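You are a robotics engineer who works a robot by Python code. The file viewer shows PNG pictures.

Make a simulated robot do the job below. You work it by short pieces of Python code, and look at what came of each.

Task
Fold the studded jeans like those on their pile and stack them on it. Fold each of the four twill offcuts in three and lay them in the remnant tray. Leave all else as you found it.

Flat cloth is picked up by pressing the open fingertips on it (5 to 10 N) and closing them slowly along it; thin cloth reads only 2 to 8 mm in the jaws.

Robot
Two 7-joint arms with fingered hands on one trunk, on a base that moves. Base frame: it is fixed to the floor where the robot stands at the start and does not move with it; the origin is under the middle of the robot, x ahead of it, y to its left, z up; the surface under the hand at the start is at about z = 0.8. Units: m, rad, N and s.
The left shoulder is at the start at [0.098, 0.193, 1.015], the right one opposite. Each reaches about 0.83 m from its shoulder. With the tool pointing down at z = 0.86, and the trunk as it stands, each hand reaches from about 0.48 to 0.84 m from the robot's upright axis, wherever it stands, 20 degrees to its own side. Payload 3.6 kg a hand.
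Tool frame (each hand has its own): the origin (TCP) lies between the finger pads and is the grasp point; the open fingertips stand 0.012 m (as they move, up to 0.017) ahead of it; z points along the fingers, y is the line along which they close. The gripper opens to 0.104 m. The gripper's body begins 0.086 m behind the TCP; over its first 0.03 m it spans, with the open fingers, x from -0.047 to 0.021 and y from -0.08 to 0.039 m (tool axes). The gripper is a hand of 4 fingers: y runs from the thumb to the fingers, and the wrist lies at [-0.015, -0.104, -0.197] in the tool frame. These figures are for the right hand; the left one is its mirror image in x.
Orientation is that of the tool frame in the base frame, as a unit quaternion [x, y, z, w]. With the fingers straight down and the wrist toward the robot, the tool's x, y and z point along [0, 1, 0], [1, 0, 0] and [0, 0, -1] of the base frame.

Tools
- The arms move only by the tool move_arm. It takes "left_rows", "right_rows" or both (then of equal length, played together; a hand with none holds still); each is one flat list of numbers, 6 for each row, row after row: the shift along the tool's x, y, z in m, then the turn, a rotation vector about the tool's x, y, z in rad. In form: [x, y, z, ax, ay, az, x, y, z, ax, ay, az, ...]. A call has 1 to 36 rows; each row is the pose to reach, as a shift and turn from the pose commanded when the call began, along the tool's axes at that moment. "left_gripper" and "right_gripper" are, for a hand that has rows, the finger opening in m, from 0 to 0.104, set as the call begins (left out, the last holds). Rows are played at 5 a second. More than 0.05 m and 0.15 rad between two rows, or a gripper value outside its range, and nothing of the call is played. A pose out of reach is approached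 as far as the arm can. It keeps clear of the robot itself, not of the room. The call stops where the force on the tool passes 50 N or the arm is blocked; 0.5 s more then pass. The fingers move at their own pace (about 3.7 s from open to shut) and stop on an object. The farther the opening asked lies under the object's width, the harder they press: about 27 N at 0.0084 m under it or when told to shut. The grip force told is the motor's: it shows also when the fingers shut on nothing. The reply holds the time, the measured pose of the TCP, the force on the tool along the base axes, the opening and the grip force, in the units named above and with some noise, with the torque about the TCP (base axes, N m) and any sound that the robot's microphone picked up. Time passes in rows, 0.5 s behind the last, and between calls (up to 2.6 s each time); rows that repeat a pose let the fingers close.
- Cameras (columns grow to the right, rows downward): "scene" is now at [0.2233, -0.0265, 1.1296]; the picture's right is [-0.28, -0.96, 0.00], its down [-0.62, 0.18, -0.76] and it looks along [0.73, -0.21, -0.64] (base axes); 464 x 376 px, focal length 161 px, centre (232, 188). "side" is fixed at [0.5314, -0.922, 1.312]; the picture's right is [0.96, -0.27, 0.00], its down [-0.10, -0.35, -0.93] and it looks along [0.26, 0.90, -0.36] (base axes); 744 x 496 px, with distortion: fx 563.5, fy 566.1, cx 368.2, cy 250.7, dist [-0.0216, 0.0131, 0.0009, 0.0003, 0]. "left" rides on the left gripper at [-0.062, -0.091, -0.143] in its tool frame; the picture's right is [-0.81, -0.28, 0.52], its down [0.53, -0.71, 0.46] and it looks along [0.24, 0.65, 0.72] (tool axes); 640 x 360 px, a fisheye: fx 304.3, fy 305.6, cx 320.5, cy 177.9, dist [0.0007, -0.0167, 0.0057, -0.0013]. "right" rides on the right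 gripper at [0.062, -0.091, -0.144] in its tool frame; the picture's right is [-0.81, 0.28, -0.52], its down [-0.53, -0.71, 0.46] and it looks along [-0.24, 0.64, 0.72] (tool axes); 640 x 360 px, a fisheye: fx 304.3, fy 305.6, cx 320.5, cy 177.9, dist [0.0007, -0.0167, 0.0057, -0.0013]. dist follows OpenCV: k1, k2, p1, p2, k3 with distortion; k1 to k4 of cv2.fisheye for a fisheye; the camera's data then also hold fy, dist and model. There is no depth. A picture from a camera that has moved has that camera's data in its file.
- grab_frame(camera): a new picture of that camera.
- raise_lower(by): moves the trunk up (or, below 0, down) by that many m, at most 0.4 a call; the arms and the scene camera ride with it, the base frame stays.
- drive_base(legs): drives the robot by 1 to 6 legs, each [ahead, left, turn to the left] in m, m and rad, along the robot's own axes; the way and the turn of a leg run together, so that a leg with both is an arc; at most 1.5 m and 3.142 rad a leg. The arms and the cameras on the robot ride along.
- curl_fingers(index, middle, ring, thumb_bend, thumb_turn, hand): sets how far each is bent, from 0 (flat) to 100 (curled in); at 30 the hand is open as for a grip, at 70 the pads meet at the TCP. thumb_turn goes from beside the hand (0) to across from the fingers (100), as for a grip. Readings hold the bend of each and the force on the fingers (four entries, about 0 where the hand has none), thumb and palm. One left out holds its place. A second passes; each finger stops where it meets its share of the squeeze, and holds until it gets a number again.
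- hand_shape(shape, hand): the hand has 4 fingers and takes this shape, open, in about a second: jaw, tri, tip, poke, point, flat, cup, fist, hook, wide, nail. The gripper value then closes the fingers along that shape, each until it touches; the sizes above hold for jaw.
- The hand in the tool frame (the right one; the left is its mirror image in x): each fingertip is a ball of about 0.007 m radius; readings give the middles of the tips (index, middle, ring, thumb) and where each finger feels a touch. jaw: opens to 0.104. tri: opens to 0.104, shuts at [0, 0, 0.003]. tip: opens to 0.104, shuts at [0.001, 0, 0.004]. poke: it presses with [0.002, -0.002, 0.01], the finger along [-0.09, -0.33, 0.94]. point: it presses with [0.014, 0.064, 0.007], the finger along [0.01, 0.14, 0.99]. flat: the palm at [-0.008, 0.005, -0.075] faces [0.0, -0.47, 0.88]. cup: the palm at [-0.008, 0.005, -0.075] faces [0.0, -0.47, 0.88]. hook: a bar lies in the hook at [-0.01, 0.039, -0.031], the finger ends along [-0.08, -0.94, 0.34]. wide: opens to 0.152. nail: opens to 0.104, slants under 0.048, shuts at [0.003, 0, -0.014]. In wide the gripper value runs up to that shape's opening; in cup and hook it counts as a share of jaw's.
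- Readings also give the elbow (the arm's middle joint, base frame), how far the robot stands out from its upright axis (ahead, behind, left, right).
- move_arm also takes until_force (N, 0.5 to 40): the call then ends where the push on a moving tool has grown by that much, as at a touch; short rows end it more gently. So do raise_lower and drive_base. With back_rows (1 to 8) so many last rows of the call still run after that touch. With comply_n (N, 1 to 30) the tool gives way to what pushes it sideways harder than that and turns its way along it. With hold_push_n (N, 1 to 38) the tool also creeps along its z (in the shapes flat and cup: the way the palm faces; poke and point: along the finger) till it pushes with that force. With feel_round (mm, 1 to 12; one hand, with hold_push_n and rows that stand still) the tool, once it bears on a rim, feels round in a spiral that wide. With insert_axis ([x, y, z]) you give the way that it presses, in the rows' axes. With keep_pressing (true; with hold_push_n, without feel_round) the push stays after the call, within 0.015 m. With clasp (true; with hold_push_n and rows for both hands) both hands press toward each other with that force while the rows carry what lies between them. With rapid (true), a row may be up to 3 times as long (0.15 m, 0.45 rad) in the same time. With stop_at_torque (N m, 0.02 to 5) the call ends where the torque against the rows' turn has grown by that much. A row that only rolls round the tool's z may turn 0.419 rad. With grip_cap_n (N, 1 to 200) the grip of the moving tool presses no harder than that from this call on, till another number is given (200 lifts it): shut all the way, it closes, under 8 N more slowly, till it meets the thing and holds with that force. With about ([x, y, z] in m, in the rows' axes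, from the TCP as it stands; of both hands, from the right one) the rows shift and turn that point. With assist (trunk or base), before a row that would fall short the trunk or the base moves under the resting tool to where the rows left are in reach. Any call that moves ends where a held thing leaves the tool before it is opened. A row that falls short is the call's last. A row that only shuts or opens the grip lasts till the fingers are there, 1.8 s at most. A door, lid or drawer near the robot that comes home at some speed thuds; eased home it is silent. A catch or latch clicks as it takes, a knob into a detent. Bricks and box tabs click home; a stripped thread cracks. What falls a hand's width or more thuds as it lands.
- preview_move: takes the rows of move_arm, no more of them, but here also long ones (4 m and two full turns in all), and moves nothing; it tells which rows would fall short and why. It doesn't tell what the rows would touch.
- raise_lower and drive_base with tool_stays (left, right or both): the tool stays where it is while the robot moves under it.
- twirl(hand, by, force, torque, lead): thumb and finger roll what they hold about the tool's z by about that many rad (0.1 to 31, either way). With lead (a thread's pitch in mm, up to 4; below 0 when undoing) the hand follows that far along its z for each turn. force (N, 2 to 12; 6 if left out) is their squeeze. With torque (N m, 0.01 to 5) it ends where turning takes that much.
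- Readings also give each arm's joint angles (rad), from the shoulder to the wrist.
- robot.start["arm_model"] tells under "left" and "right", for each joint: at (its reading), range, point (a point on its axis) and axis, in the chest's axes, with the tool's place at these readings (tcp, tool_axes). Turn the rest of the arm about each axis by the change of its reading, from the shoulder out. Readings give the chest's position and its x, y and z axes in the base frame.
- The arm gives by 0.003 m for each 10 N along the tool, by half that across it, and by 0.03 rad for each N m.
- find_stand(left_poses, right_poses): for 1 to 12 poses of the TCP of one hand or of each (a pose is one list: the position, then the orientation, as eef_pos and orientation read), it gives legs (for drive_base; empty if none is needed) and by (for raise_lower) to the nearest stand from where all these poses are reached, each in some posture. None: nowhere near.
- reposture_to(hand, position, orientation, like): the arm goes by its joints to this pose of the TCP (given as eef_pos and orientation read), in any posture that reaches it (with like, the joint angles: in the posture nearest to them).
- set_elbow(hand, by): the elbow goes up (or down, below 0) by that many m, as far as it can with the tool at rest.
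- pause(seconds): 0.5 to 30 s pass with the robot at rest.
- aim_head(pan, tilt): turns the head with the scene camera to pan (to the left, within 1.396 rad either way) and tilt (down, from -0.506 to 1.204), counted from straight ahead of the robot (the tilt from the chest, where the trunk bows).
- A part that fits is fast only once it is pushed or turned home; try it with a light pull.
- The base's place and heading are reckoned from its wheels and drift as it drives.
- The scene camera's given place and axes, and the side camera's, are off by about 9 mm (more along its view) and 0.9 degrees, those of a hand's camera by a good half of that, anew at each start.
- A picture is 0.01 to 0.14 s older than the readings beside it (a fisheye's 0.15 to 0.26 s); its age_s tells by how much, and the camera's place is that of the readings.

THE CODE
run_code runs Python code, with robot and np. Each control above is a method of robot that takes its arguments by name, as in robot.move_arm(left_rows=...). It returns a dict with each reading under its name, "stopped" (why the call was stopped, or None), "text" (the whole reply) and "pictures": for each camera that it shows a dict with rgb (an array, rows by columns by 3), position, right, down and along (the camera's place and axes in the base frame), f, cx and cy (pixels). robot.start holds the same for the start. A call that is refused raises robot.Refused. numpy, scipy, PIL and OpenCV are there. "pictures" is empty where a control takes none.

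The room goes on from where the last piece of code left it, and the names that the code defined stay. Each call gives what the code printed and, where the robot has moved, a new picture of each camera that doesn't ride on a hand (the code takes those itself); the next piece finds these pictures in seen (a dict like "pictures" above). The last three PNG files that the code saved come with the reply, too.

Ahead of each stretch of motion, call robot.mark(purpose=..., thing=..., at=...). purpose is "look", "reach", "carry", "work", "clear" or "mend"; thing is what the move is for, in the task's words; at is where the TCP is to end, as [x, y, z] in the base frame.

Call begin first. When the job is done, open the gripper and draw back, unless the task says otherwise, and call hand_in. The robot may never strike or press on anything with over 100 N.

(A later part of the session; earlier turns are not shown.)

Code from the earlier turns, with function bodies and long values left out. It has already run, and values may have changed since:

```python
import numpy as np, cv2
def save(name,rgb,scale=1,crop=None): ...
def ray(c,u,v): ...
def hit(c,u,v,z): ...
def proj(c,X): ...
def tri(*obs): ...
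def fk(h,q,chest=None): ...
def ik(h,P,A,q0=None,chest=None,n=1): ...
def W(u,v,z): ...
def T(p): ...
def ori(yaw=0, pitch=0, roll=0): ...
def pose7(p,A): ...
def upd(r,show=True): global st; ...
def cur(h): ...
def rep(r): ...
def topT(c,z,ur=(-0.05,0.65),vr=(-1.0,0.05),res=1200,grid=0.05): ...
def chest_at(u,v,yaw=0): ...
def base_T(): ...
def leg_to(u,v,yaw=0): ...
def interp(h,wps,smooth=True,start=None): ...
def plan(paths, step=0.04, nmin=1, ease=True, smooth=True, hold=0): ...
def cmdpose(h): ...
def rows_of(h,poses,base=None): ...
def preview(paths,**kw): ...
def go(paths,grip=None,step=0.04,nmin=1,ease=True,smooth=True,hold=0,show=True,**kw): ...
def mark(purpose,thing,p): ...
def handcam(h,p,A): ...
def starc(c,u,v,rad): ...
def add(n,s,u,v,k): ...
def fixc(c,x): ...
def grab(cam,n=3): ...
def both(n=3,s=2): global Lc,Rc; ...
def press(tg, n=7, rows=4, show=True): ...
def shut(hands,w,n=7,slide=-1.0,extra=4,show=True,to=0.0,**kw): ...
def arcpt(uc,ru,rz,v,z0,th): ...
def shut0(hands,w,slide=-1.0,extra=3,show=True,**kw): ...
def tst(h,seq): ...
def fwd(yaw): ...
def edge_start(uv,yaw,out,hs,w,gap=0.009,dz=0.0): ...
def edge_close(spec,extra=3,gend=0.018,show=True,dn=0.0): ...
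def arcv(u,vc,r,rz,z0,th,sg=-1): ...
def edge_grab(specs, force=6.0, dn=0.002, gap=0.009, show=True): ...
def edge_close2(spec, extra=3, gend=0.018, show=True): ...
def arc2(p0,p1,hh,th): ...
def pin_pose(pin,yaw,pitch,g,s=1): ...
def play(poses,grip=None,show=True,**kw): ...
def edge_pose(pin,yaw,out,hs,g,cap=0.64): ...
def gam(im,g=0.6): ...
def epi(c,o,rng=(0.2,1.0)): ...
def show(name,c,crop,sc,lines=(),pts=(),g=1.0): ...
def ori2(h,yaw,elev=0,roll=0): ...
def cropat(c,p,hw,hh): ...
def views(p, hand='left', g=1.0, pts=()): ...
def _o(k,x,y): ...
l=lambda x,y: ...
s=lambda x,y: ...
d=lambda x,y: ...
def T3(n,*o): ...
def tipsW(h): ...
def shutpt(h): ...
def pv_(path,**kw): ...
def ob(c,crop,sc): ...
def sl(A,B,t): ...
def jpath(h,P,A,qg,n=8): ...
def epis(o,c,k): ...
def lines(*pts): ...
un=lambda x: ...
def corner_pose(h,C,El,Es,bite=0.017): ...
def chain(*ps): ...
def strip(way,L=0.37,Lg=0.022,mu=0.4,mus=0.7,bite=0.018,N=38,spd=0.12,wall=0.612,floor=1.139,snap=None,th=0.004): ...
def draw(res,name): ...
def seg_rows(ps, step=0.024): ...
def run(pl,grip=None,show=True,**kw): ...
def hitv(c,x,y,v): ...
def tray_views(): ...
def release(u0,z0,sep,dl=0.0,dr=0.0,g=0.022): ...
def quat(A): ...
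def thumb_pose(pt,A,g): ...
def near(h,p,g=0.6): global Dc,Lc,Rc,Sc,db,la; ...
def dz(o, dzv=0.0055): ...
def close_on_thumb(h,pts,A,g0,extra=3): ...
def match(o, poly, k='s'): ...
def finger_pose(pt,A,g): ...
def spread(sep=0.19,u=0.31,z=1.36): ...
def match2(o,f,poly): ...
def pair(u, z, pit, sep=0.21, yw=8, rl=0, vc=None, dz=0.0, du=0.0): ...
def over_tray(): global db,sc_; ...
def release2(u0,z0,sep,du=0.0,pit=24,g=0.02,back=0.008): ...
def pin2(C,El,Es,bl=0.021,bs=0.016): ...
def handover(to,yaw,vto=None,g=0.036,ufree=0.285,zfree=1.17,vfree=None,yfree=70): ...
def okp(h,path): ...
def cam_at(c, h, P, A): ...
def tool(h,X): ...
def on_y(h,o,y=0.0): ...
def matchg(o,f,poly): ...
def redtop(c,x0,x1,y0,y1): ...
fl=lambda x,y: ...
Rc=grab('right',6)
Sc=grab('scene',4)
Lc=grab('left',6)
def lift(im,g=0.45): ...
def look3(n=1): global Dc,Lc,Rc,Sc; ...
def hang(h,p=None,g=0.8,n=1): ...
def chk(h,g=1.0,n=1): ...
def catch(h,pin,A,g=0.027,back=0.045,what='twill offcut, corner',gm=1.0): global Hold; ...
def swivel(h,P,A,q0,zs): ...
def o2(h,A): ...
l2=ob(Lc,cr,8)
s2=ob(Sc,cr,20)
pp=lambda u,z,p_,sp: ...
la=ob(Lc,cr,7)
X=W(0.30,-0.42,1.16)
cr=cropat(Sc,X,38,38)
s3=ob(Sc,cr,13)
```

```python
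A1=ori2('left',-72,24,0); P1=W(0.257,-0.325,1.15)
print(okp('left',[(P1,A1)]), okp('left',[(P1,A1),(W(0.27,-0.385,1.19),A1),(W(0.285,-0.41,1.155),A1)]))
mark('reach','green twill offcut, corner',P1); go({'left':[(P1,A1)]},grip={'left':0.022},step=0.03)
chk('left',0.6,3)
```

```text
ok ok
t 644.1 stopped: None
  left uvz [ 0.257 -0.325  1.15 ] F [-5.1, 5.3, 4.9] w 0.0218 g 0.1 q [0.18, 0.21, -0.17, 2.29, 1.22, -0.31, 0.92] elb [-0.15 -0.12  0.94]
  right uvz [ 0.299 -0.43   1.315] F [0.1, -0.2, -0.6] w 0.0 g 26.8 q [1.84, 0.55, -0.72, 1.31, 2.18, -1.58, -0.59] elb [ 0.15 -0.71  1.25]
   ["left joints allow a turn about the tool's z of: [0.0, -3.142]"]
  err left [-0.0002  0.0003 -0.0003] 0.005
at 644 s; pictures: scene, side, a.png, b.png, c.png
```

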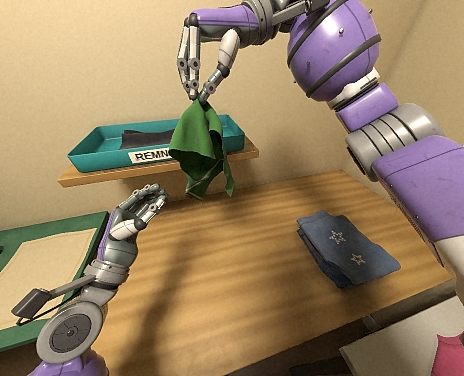

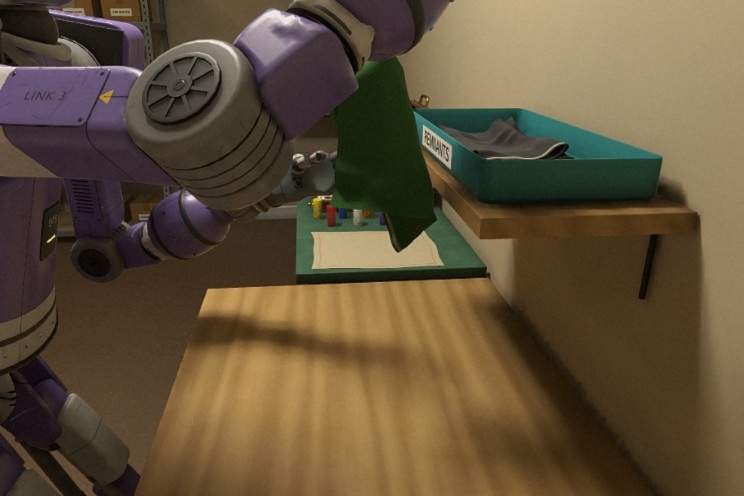

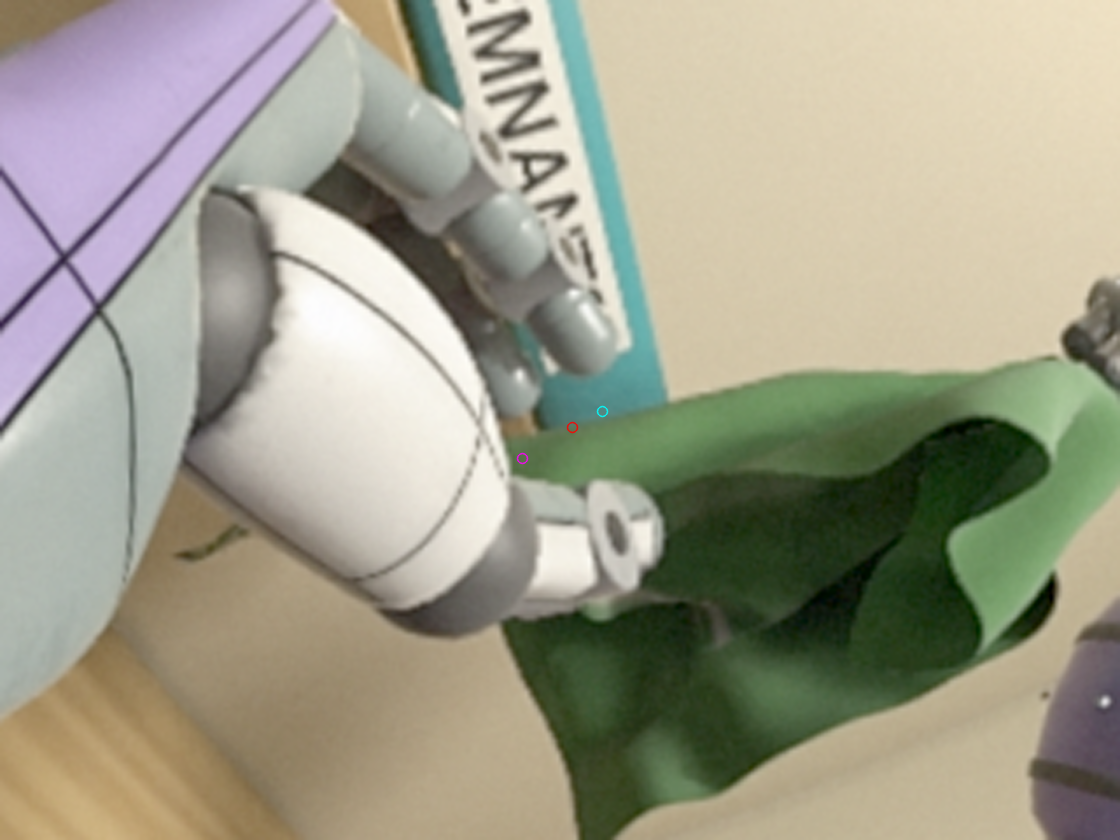

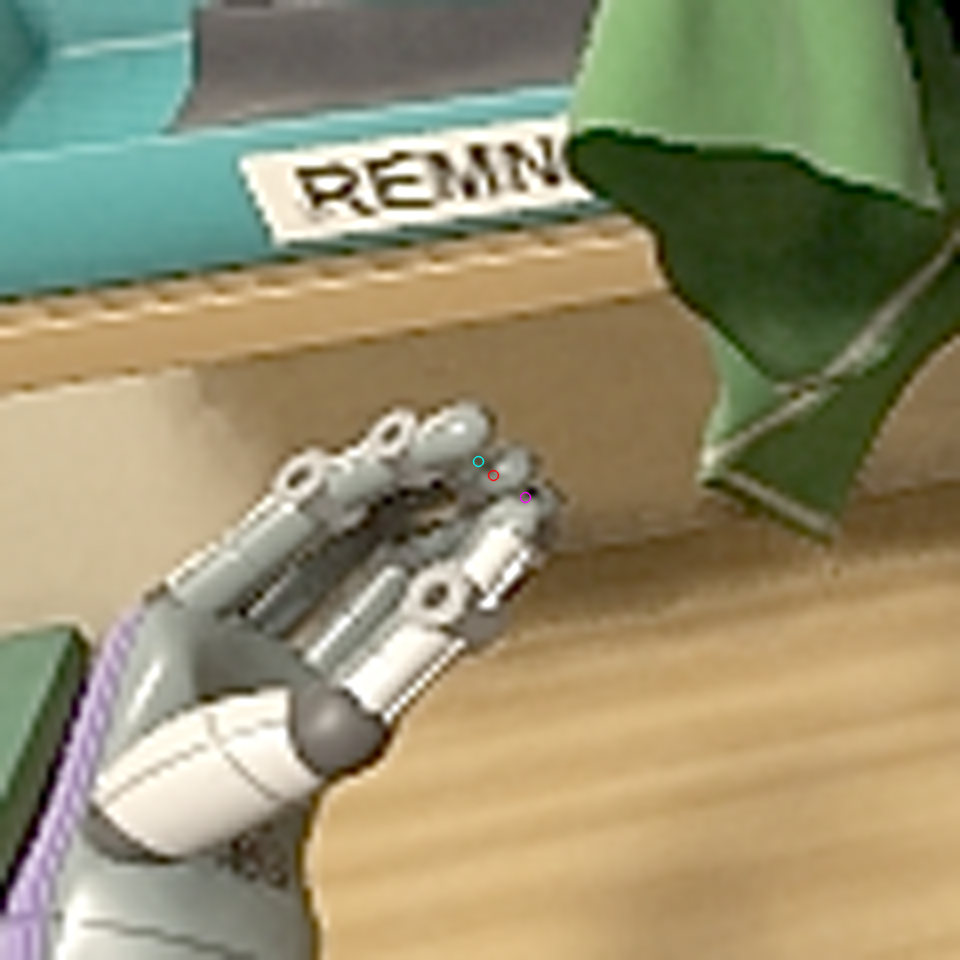

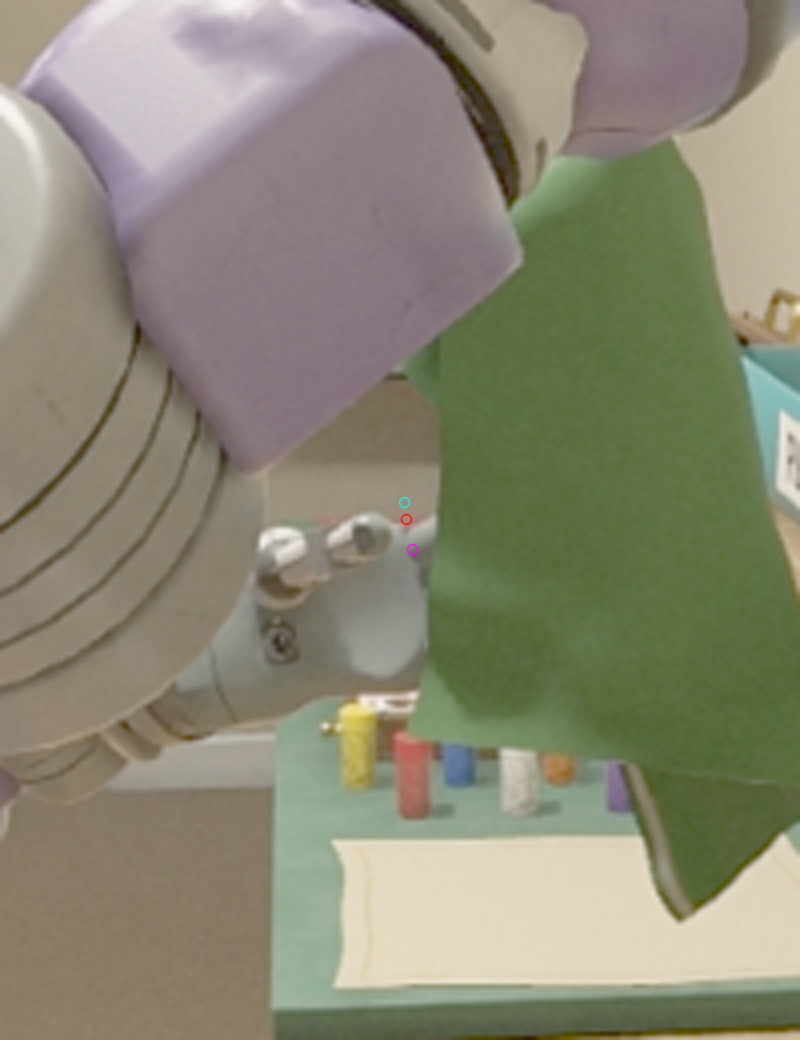

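```python
Lshort=[(1045,450),(990,418),(940,430),(880,470),(780,472),(720,478),(665,500),(600,530)]
E=[]
for q in ((570,150),(620,205),(655,235),(660,275),(700,315),(735,350),(770,385)):
    X=matchg(s(*q),l,Lshort); E.append(X); print('     ',tool('left',X).round(3))
print('tube front line')
for q in ((380,555),(450,480),(530,420),(620,330),(700,245),(800,160),(920,20)):
    print([T(hitv(*la(*q),v)).round(3) for v in (-0.38,-0.40)])
print('flap outer face at the slit')
for q in ((400,545),(530,435),(630,335),(720,262),(810,170)):
    print([T(hitv(*la(*q),v)).round(3) for v in (-0.40,-0.42)])
```

```text
[ 0.26  -0.366  1.234] 0.0 [989. 418.]
      [-0.061 -0.01   0.071]
[ 0.265 -0.372  1.217] 0.0 [906. 452.]
      [-0.042 -0.007  0.071]
[ 0.27  -0.378  1.205] 0.0 [846. 471.]
      [-0.028 -0.003  0.072]
[ 0.275 -0.376  1.191] 0.0 [778. 472.]
      [-0.016  0.002  0.067]
[ 0.285 -0.382  1.172] 0.0 [686. 492.]
      [0.006 0.009 0.067]
[ 0.289 -0.389  1.156] 0.0 [622. 520.]
      [0.023 0.011 0.068]
[ 0.288 -0.394  1.148] 0.0044 [600. 530.]
      [0.033 0.009 0.069]
tube front line
[array([ 0.29 , -0.38 ,  1.144]), array([ 0.298, -0.4  ,  1.141])]
[array([ 0.292, -0.38 ,  1.159]), array([ 0.301, -0.4  ,  1.157])]
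[array([ 0.292, -0.38 ,  1.174]), array([ 0.3  , -0.4  ,  1.172])]
[array([ 0.294, -0.38 ,  1.192]), array([ 0.302, -0.4  ,  1.192])]
[array([ 0.296, -0.38 ,  1.209]), array([ 0.305, -0.4  ,  1.21 ])]
[array([ 0.295, -0.38 ,  1.229]), array([ 0.304, -0.4  ,  1.231])]
[array([ 0.299, -0.38 ,  1.256]), array([ 0.308, -0.4  ,  1.261])]
flap outer face at the slit
[array([ 0.297, -0.4  ,  1.144]), array([ 0.306, -0.42 ,  1.141])]
[array([ 0.298, -0.4  ,  1.171]), array([ 0.307, -0.42 ,  1.17 ])]
[array([ 0.301, -0.4  ,  1.193]), array([ 0.309, -0.42 ,  1.193])]
[array([ 0.3  , -0.4  ,  1.211]), array([ 0.308, -0.42 ,  1.212])]
[array([ 0.302, -0.4  ,  1.231]), array([ 0.31 , -0.42 ,  1.234])]
at 644 s; pictures: none, as the robot has not moved
```

```python
p,A=cur('left'); m=p+A@np.array([-0.030,-0.002,0.045]); tg=p+A@np.array([-0.034,0.002,0.082])
print(T(tg).round(3),okp('left',[(m,A),(tg,A)]))
mark('reach','green twill offcut, corner',tg); go({'left':[(m,A),(tg,A)]},step=0.016,hold=1)
```

```text
[ 0.277 -0.382  1.214] ok
t 645.9 stopped: None
  left uvz [ 0.278 -0.382  1.215] F [-4.9, 5.6, 4.9] w 0.0218 g 0.1 q [0.38, -0.0, -0.28, 2.33, 0.6, -0.52, 1.41] elb [-0.09 -0.19  0.94]
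  right uvz [ 0.299 -0.43   1.315] F [0.0, -0.2, -0.6] w 0.0 g 27.1 q [1.84, 0.55, -0.72, 1.31, 2.18, -1.58, -0.59] elb [ 0.15 -0.71  1.25]
   ["left joints allow a turn about the tool's z of: [6.283, -2.094]"]
  err left [ 0.0002 -0.0001  0.0004] 0.002
at 646 s; pictures: scene, side
```

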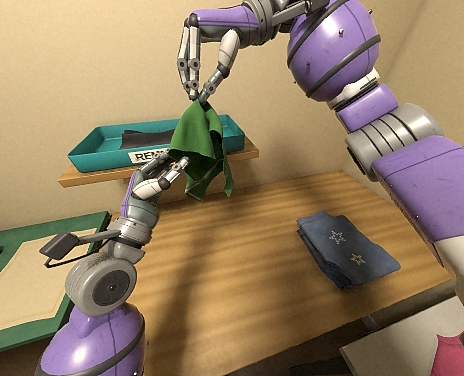

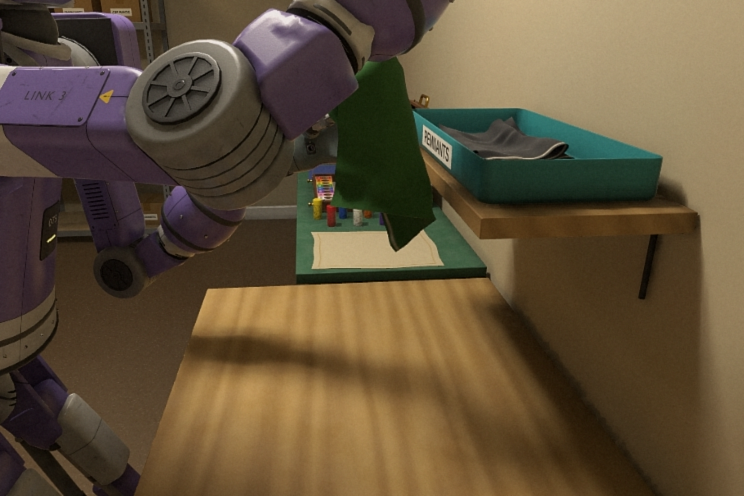

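```python
def close_views(h,g=0.55):
    global s2,l2
    chk(h,g,3); p,A=cur(h); tp=tipsW(h); H=Lc if h=='left' else Rc
    cr=cropat(Sc,p,32,32); show('b.png',Sc,cr,15,g=g,pts=tp); s2=ob(Sc,cr,15)
close_views('left')
```

```text
at 647 s; pictures: a.png, c.png, b.png
```

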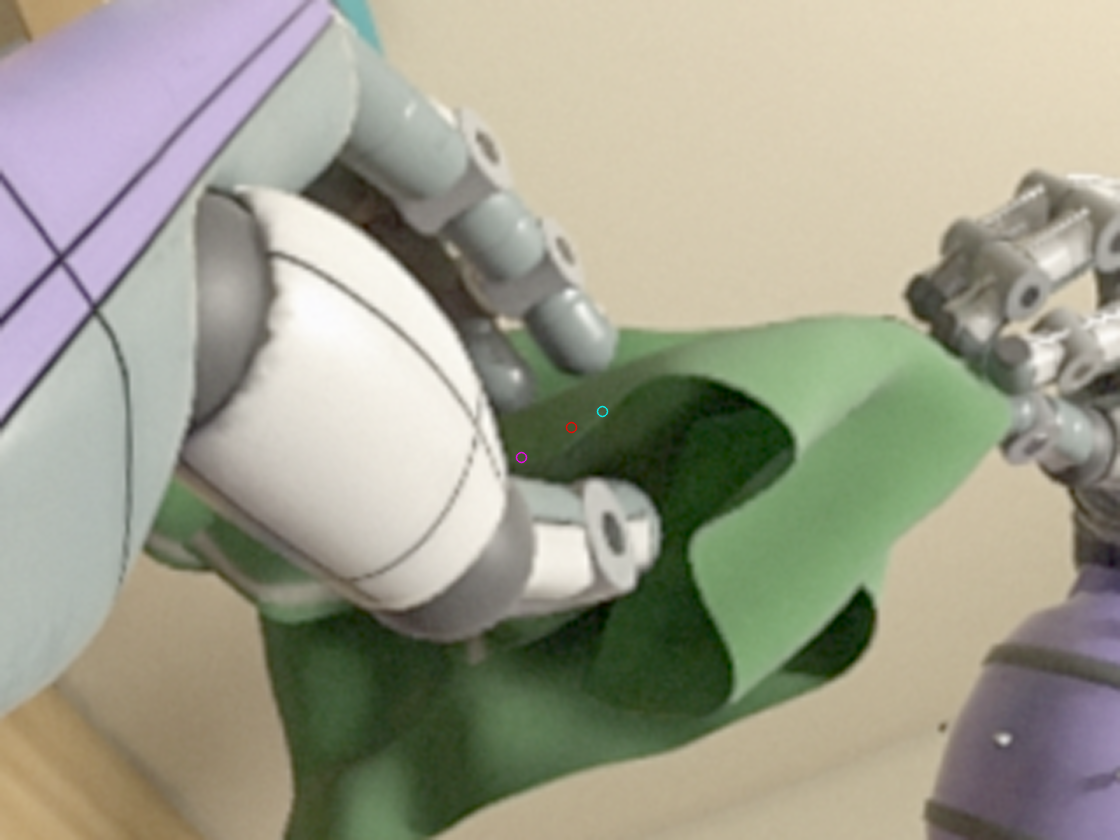

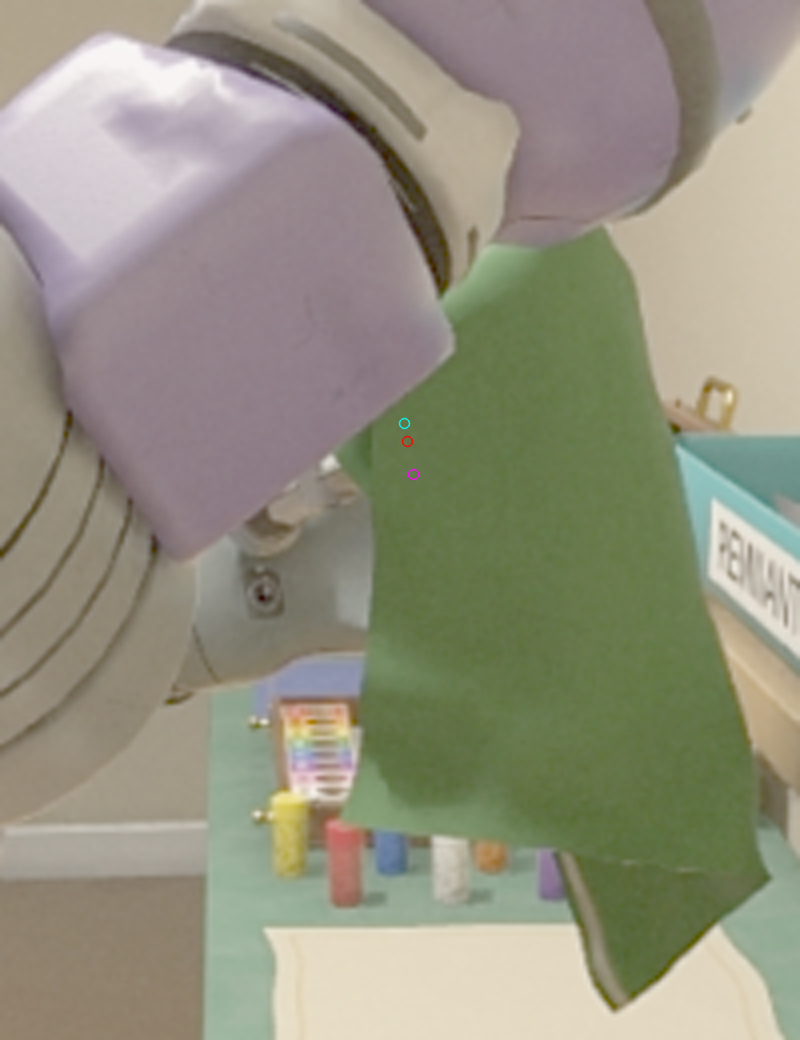

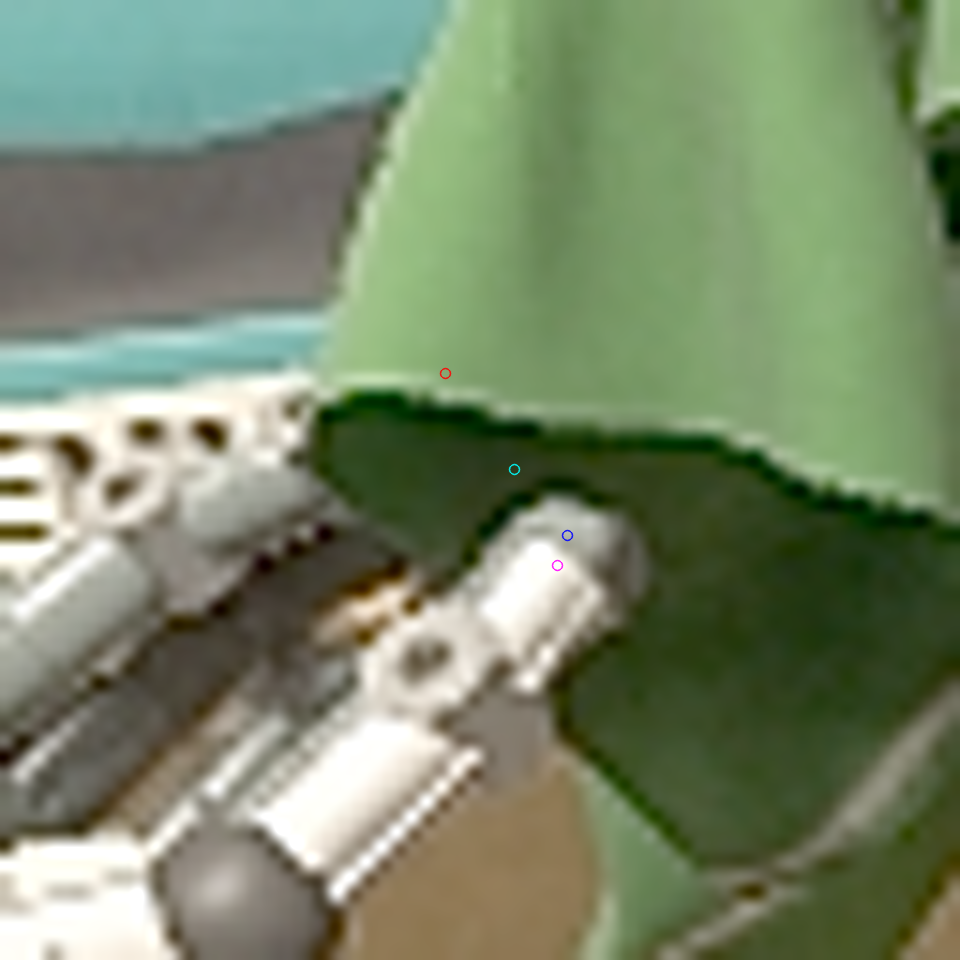

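```python
p,A=cur('left'); m=p+A@np.array([0.010,-0.012,0.003]); tg=p+A@np.array([0.042,-0.015,0.006])
print(T(tg).round(3),okp('left',[(m,A),(tg,A)]))
mark('reach','green twill offcut, corner',tg); go({'left':[(m,A),(tg,A)]},step=0.009,hold=1)
```

```text
[ 0.27  -0.408  1.179] ok
t 648.3 stopped: None
  left uvz [ 0.271 -0.408  1.178] F [-5.2, 5.3, 5.0] w 0.0218 g 0.1 q [0.31, 0.03, -0.39, 2.26, 0.53, -0.35, 1.41] elb [-0.11 -0.18  0.94]
  right uvz [ 0.299 -0.43   1.315] F [0.1, -0.2, -0.4] w 0.0 g 27.1 q [1.84, 0.55, -0.72, 1.31, 2.18, -1.58, -0.59] elb [ 0.15 -0.71  1.25]
   ["left joints allow a turn about the tool's z of: [6.283, -2.269]"]
  err left [ 0.0005  0.0001 -0.0005] 0.003
at 648 s; pictures: scene, side
```

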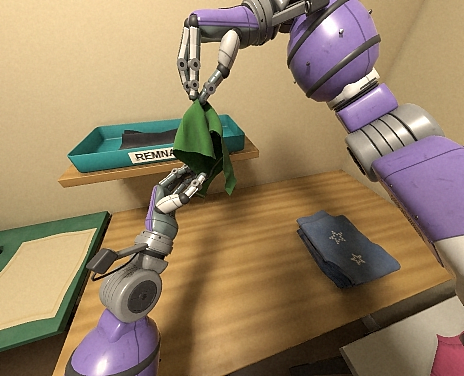

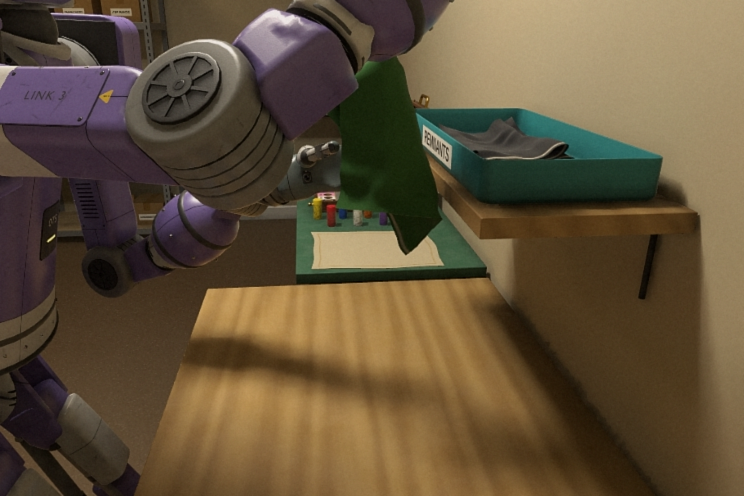

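```python
close_views('left')
```

```text
at 648 s; pictures: a.png, c.png, b.png
```

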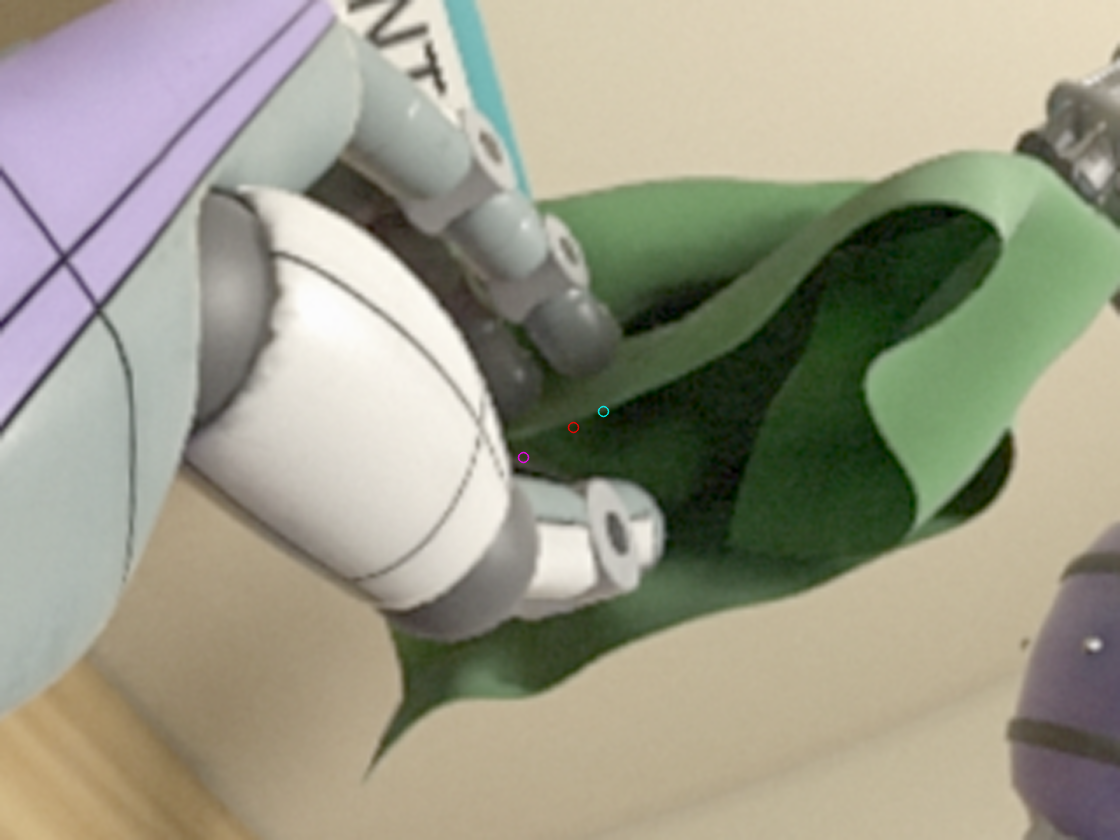

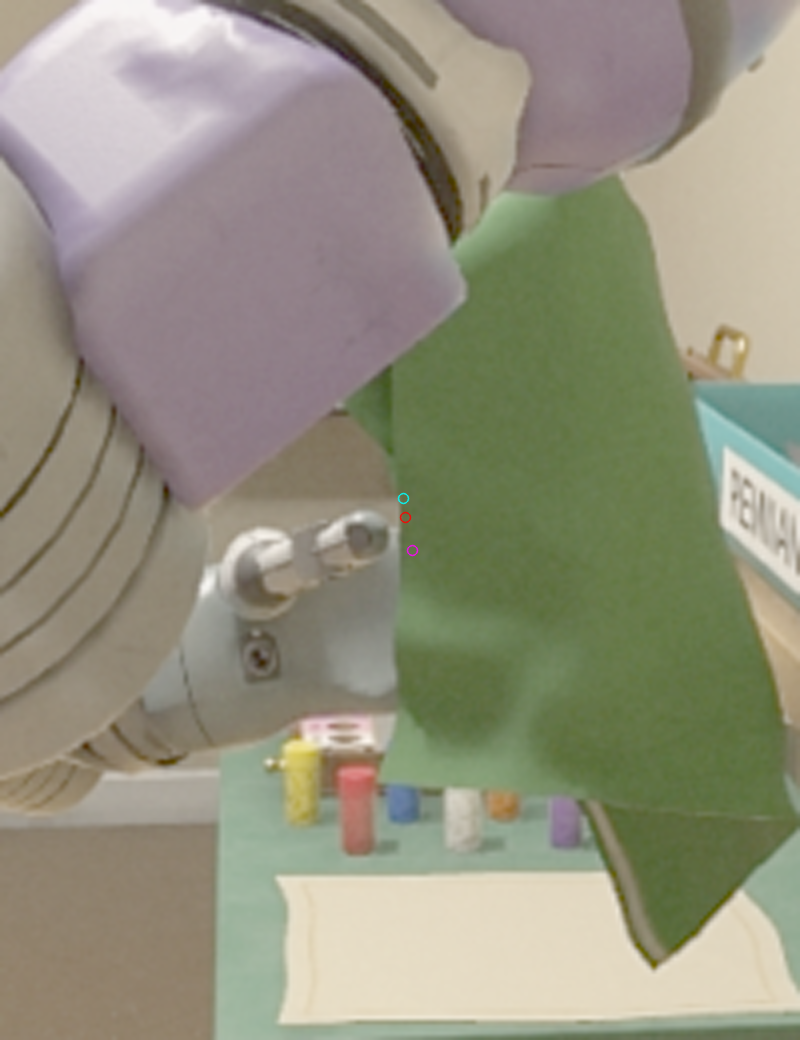

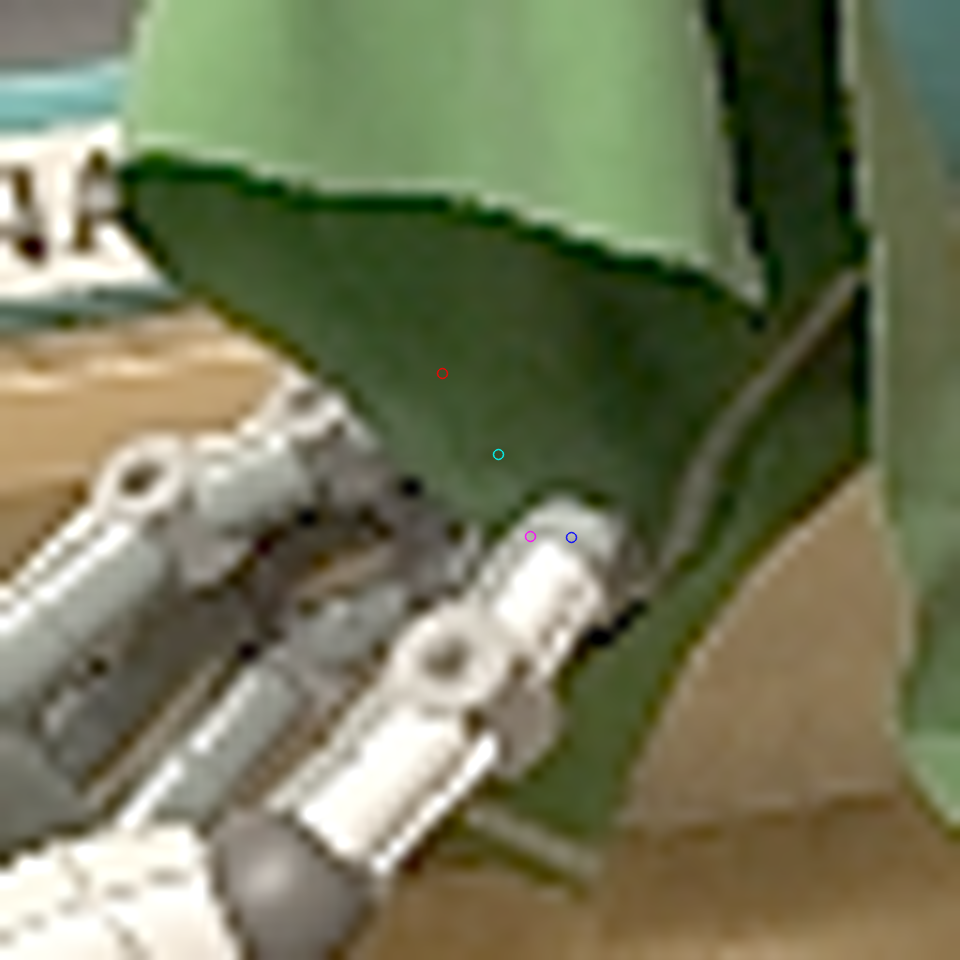

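```python
for q in ((200,300),(330,385),(400,465),(465,528)):
    X=matchg(s2(*q),l,[(950,205),(890,210),(830,260),(745,345),(620,398),(510,440),(440,470)]); print('     ',tool('left',X).round(4))
for q in ((625,625),(690,560),(730,460)):
    print([on_y('left',s2(*q),y) for y in (0.0,0.007,0.014)])
print(on_y('left',s2(560,560),-0.018))
```

```text
[ 0.253 -0.378  1.222] 0.0 [837. 254.]
      [-0.054  -0.0075 -0.0132]
[ 0.255 -0.39   1.207] 0.0 [746. 344.]
      [-0.0355 -0.0093 -0.0081]
[ 0.26  -0.397  1.192] 0.0001 [645. 387.]
      [-0.0182 -0.0068 -0.0079]
[ 0.266 -0.403  1.176] 0.0 [553. 424.]
      [-0.001  -0.0032 -0.0067]
[array([0.0335, 0.    , 0.0021]), array([0.0398, 0.007 , 0.0024]), array([0.0461, 0.014 , 0.0027])]
[array([0.0317, 0.    , 0.0155]), array([0.0379, 0.007 , 0.0161]), array([0.0442, 0.014 , 0.0167])]
[array([0.0217, 0.    , 0.0287]), array([0.0276, 0.007 , 0.0297]), array([0.0336, 0.014 , 0.0306])]
[ 0.0012 -0.018   0.0001]
at 648 s; pictures: none, as the robot has not moved
```

```python
p,A=cur('left'); tg=p+A@np.array([0.012,0.008,0.014]); A2=ori2('left',-66,24,0)
print(T(tg).round(3),okp('left',[(tg,A2)]))
mark('reach','green twill offcut, corner',tg); go({'left':[(p+A@np.array([0.005,0.005,0.004]),sl(A,A2,0.4)),(tg,A2)]},step=0.006,hold=1)
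```

```text
[ 0.284 -0.423  1.173] ok
t 651.2 stopped: None
  left uvz [ 0.284 -0.423  1.173] F [-5.2, 5.6, 5.0] w 0.0218 g 0.3 q [0.42, 0.15, -0.6, 2.2, -0.54, -0.34, 2.47] elb [-0.08 -0.15  0.94]
  right uvz [ 0.299 -0.43   1.314] F [-0.1, 0.0, -0.5] w 0.0 g 27.3 q [1.84, 0.55, -0.72, 1.31, 2.18, -1.58, -0.59] elb [ 0.15 -0.71  1.25]
   ["left joints allow a turn about the tool's z of: [0.175, -3.316]"]
  err left [ 0.0003 -0.0002 -0.0001] 0.005
at 651 s; pictures: scene, side
```

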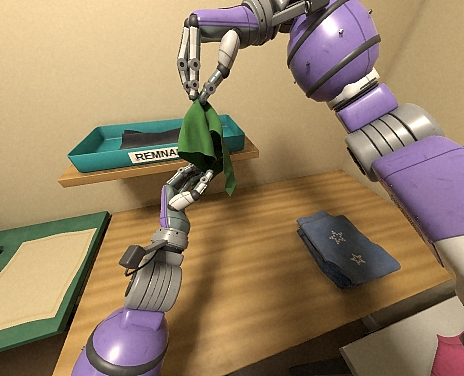

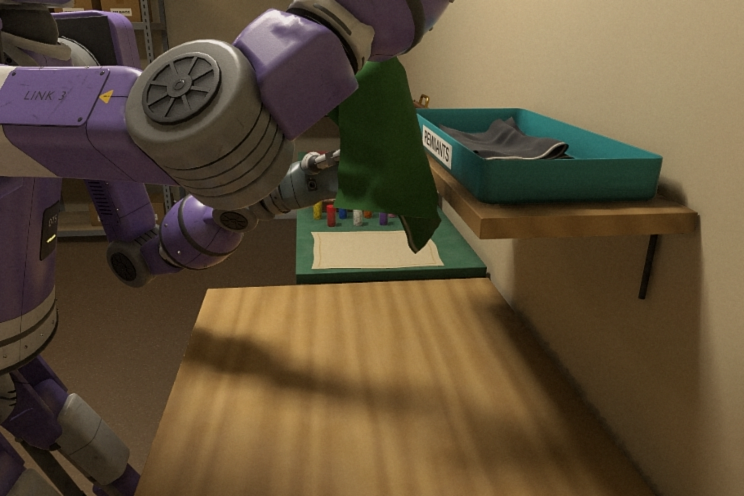

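```python
close_views('left')
```

```text
at 651 s; pictures: a.png, c.png, b.png
```

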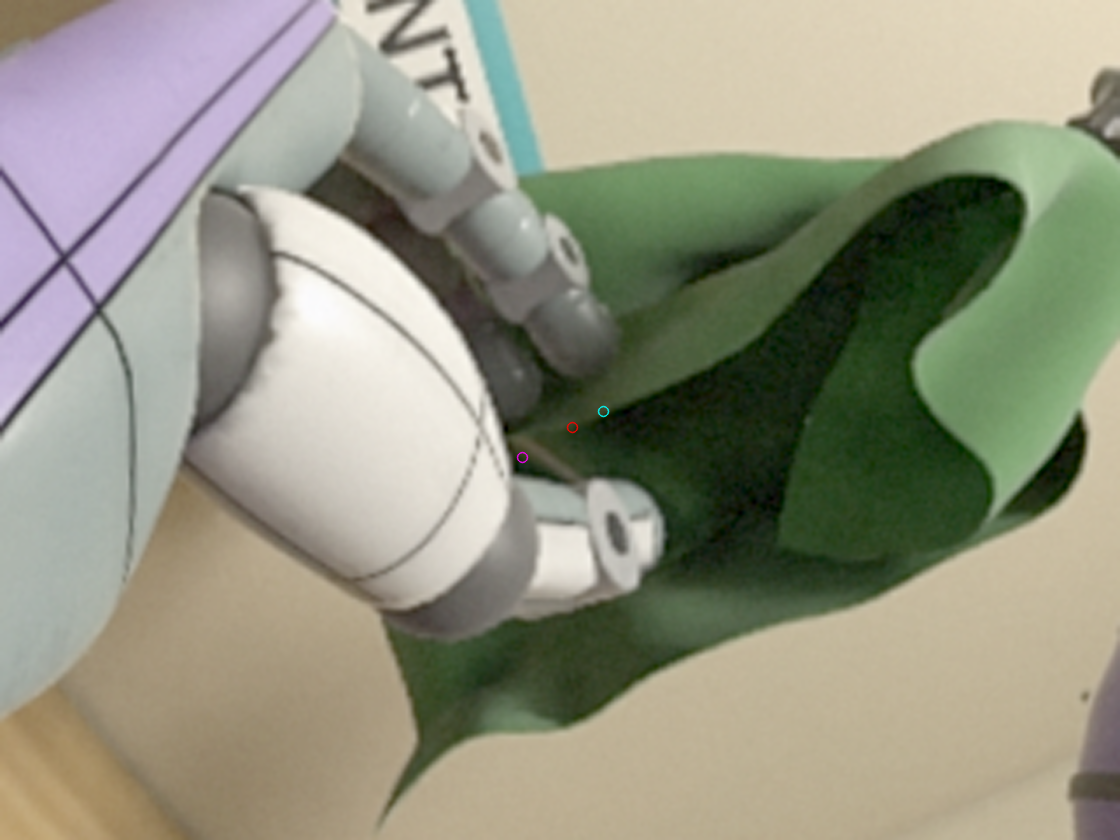

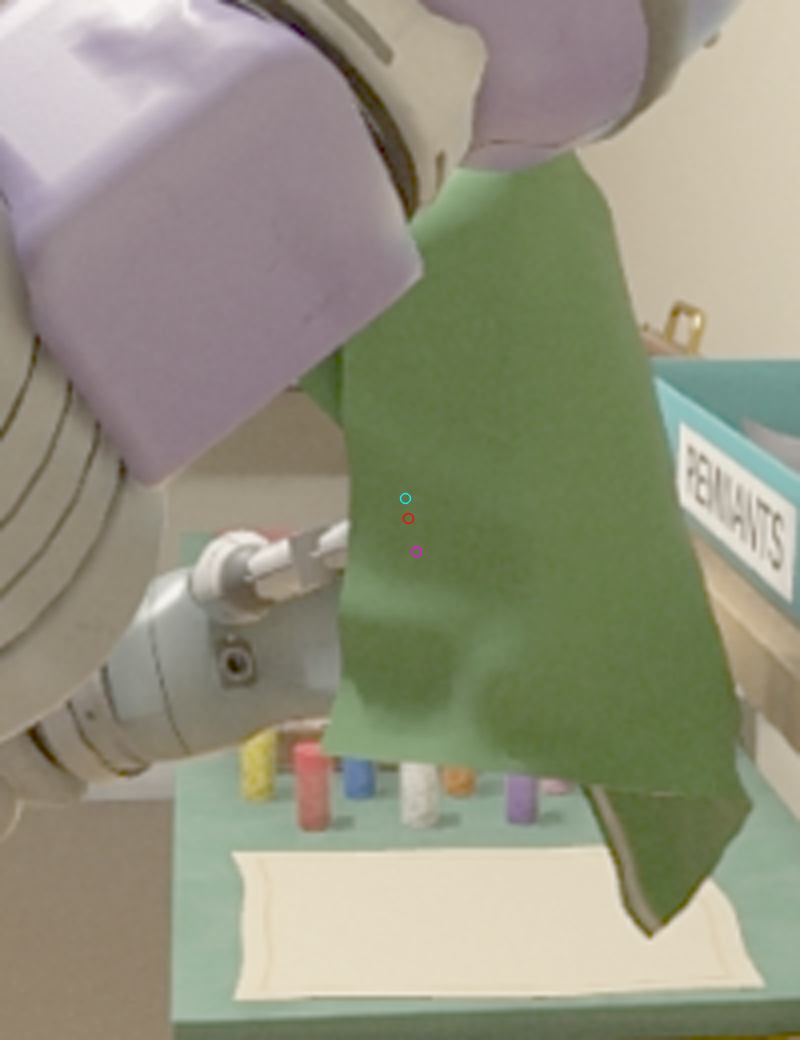

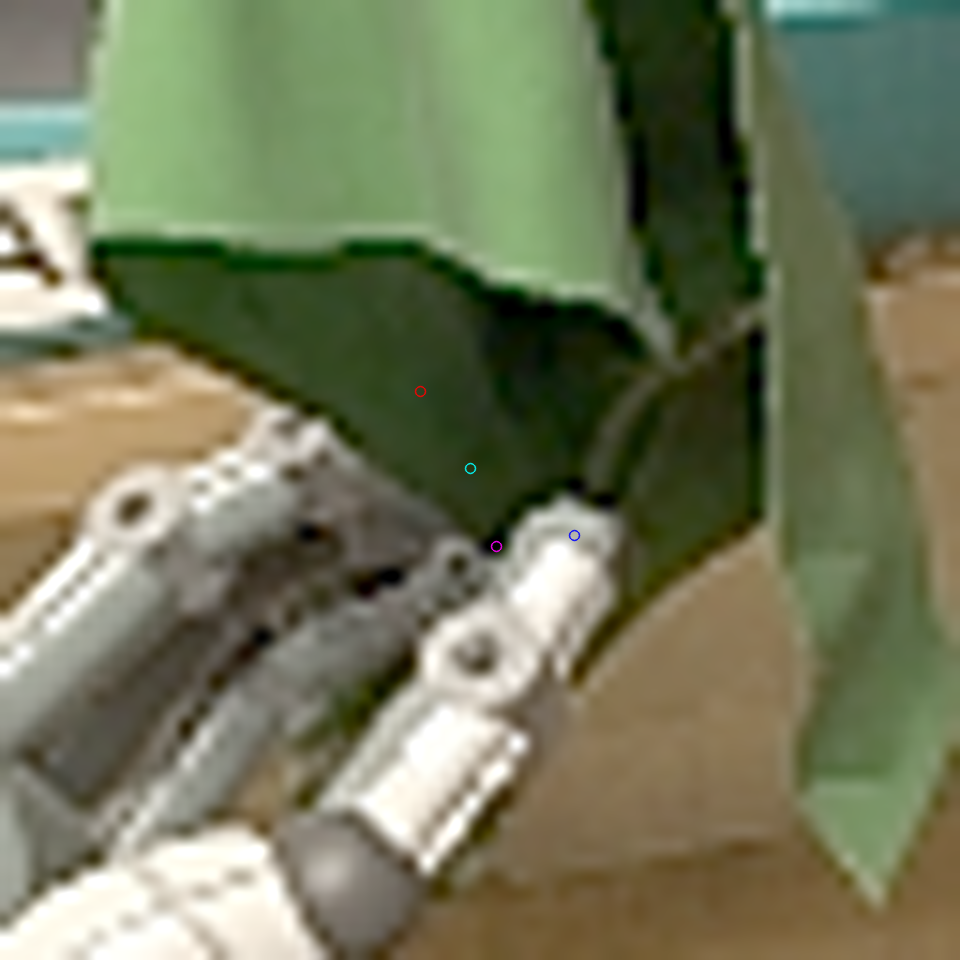

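```python
for q in ((160,340),(300,410),(400,480),(470,535)):
    X=matchg(s2(*q),l,[(950,180),(870,215),(760,335),(680,378),(600,412),(510,440),(440,470)]); print('     ',tool('left',X).round(4))
print('stripe')
for q in ((515,438),(550,460),(580,480)):
    X=matchg(l(*q),s2,[(520,620),(560,560),(592,490),(610,430),(660,375),(750,315)]); print('     ',tool('left',X).round(4))
cr=cropat(Lc,cur('left')[0],55,50); show('a.png',Lc,cr,10,g=0.4,pts=[shutpt('left')])
```

```text
[ 0.255 -0.385  1.221] 0.0 [879. 211.]
      [-0.0625 -0.0113 -0.0225]
[ 0.26  -0.4    1.206] 0.0001 [779. 315.]
      [-0.0427 -0.0123 -0.015 ]
[ 0.268 -0.41   1.188] 0.0 [661. 386.]
      [-0.0213 -0.0094 -0.01  ]
[ 0.279 -0.419  1.171] 0.0 [553. 427.]
      [-0.0005 -0.0034 -0.006 ]
stripe
[ 0.323 -0.452  1.162] 0.0 [643. 394.]
      [0.0269 0.024  0.0347]
[ 0.299 -0.442  1.168] 0.0 [605. 448.]
      [0.0137 0.0064 0.0199]
[ 0.288 -0.439  1.172] 0.0 [598. 469.]
      [ 0.007  -0.0032  0.015 ]
at 651 s; pictures: a.png
```

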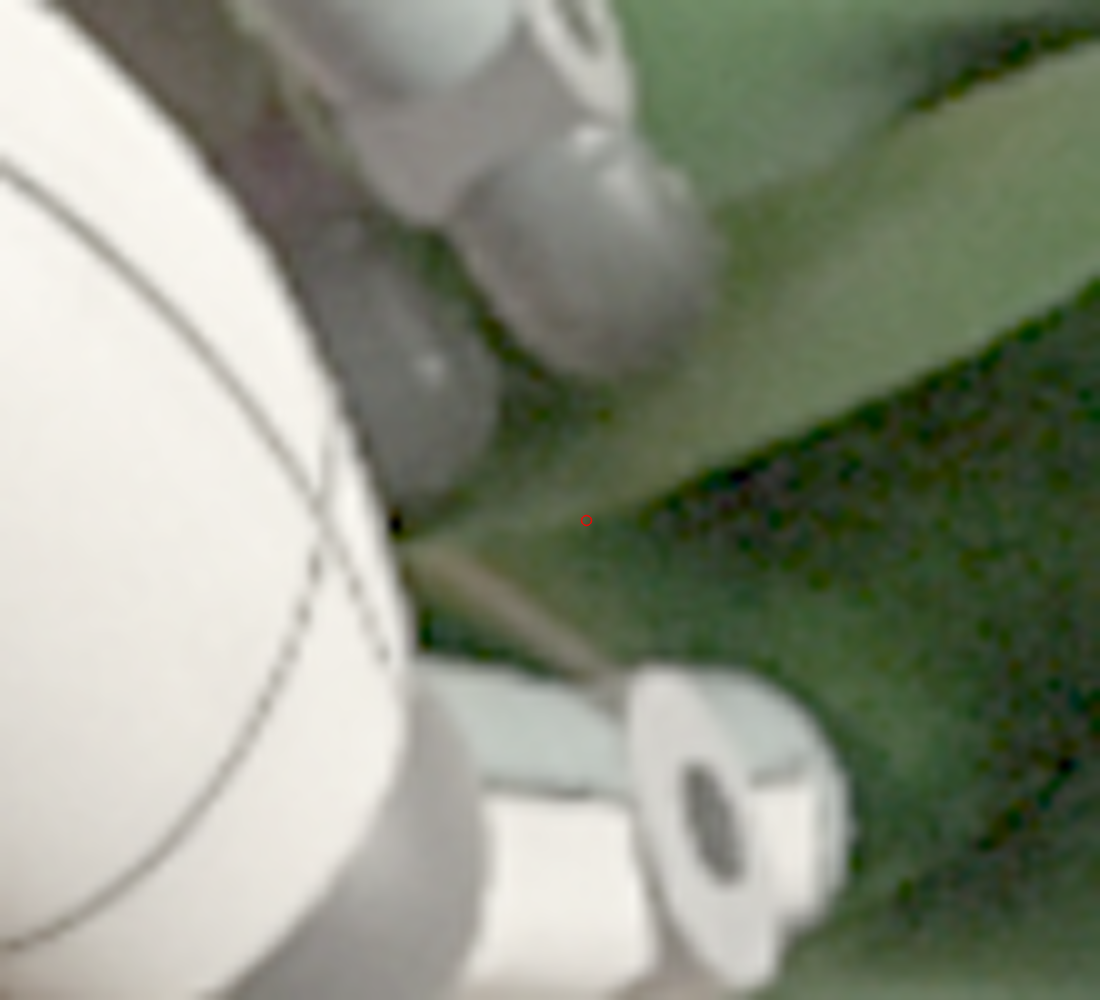

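```python
p,A=cur('left'); tg=p+A@np.array([-0.004,0.005,0.003])
mark('reach','green twill offcut, corner',tg)
run({'left':[(p+(tg-p)*min(1,(i+1)/3),A) for i in range(7)]},grip={'left':0.0})
close_views('left')
cr=cropat(Lc,cur('left')[0],80,65); show('a.png',Lc,cr,7,g=0.45,pts=[shutpt('left')])
```

```text
t 653.1 stopped: None
  left uvz [ 0.289 -0.422  1.178] F [-5.2, 5.4, 4.7] w 0.0 g 27.1 q [0.45, 0.16, -0.6, 2.2, -0.52, -0.36, 2.47] elb [-0.07 -0.14  0.94]
  right uvz [ 0.299 -0.43   1.315] F [-0.1, 0.0, -0.6] w 0.0 g 26.9 q [1.84, 0.55, -0.72, 1.31, 2.18, -1.58, -0.59] elb [ 0.15 -0.71  1.25]
   ['left_mean force: [-5.2, 5.42, 4.75]', 'right_mean force: [-0.01, 0.01, -0.51]', "left joints allow a turn about the tool's z of: [0.349, -2.094]"]
at 654 s; pictures: scene, side, c.png, b.png, a.png
```

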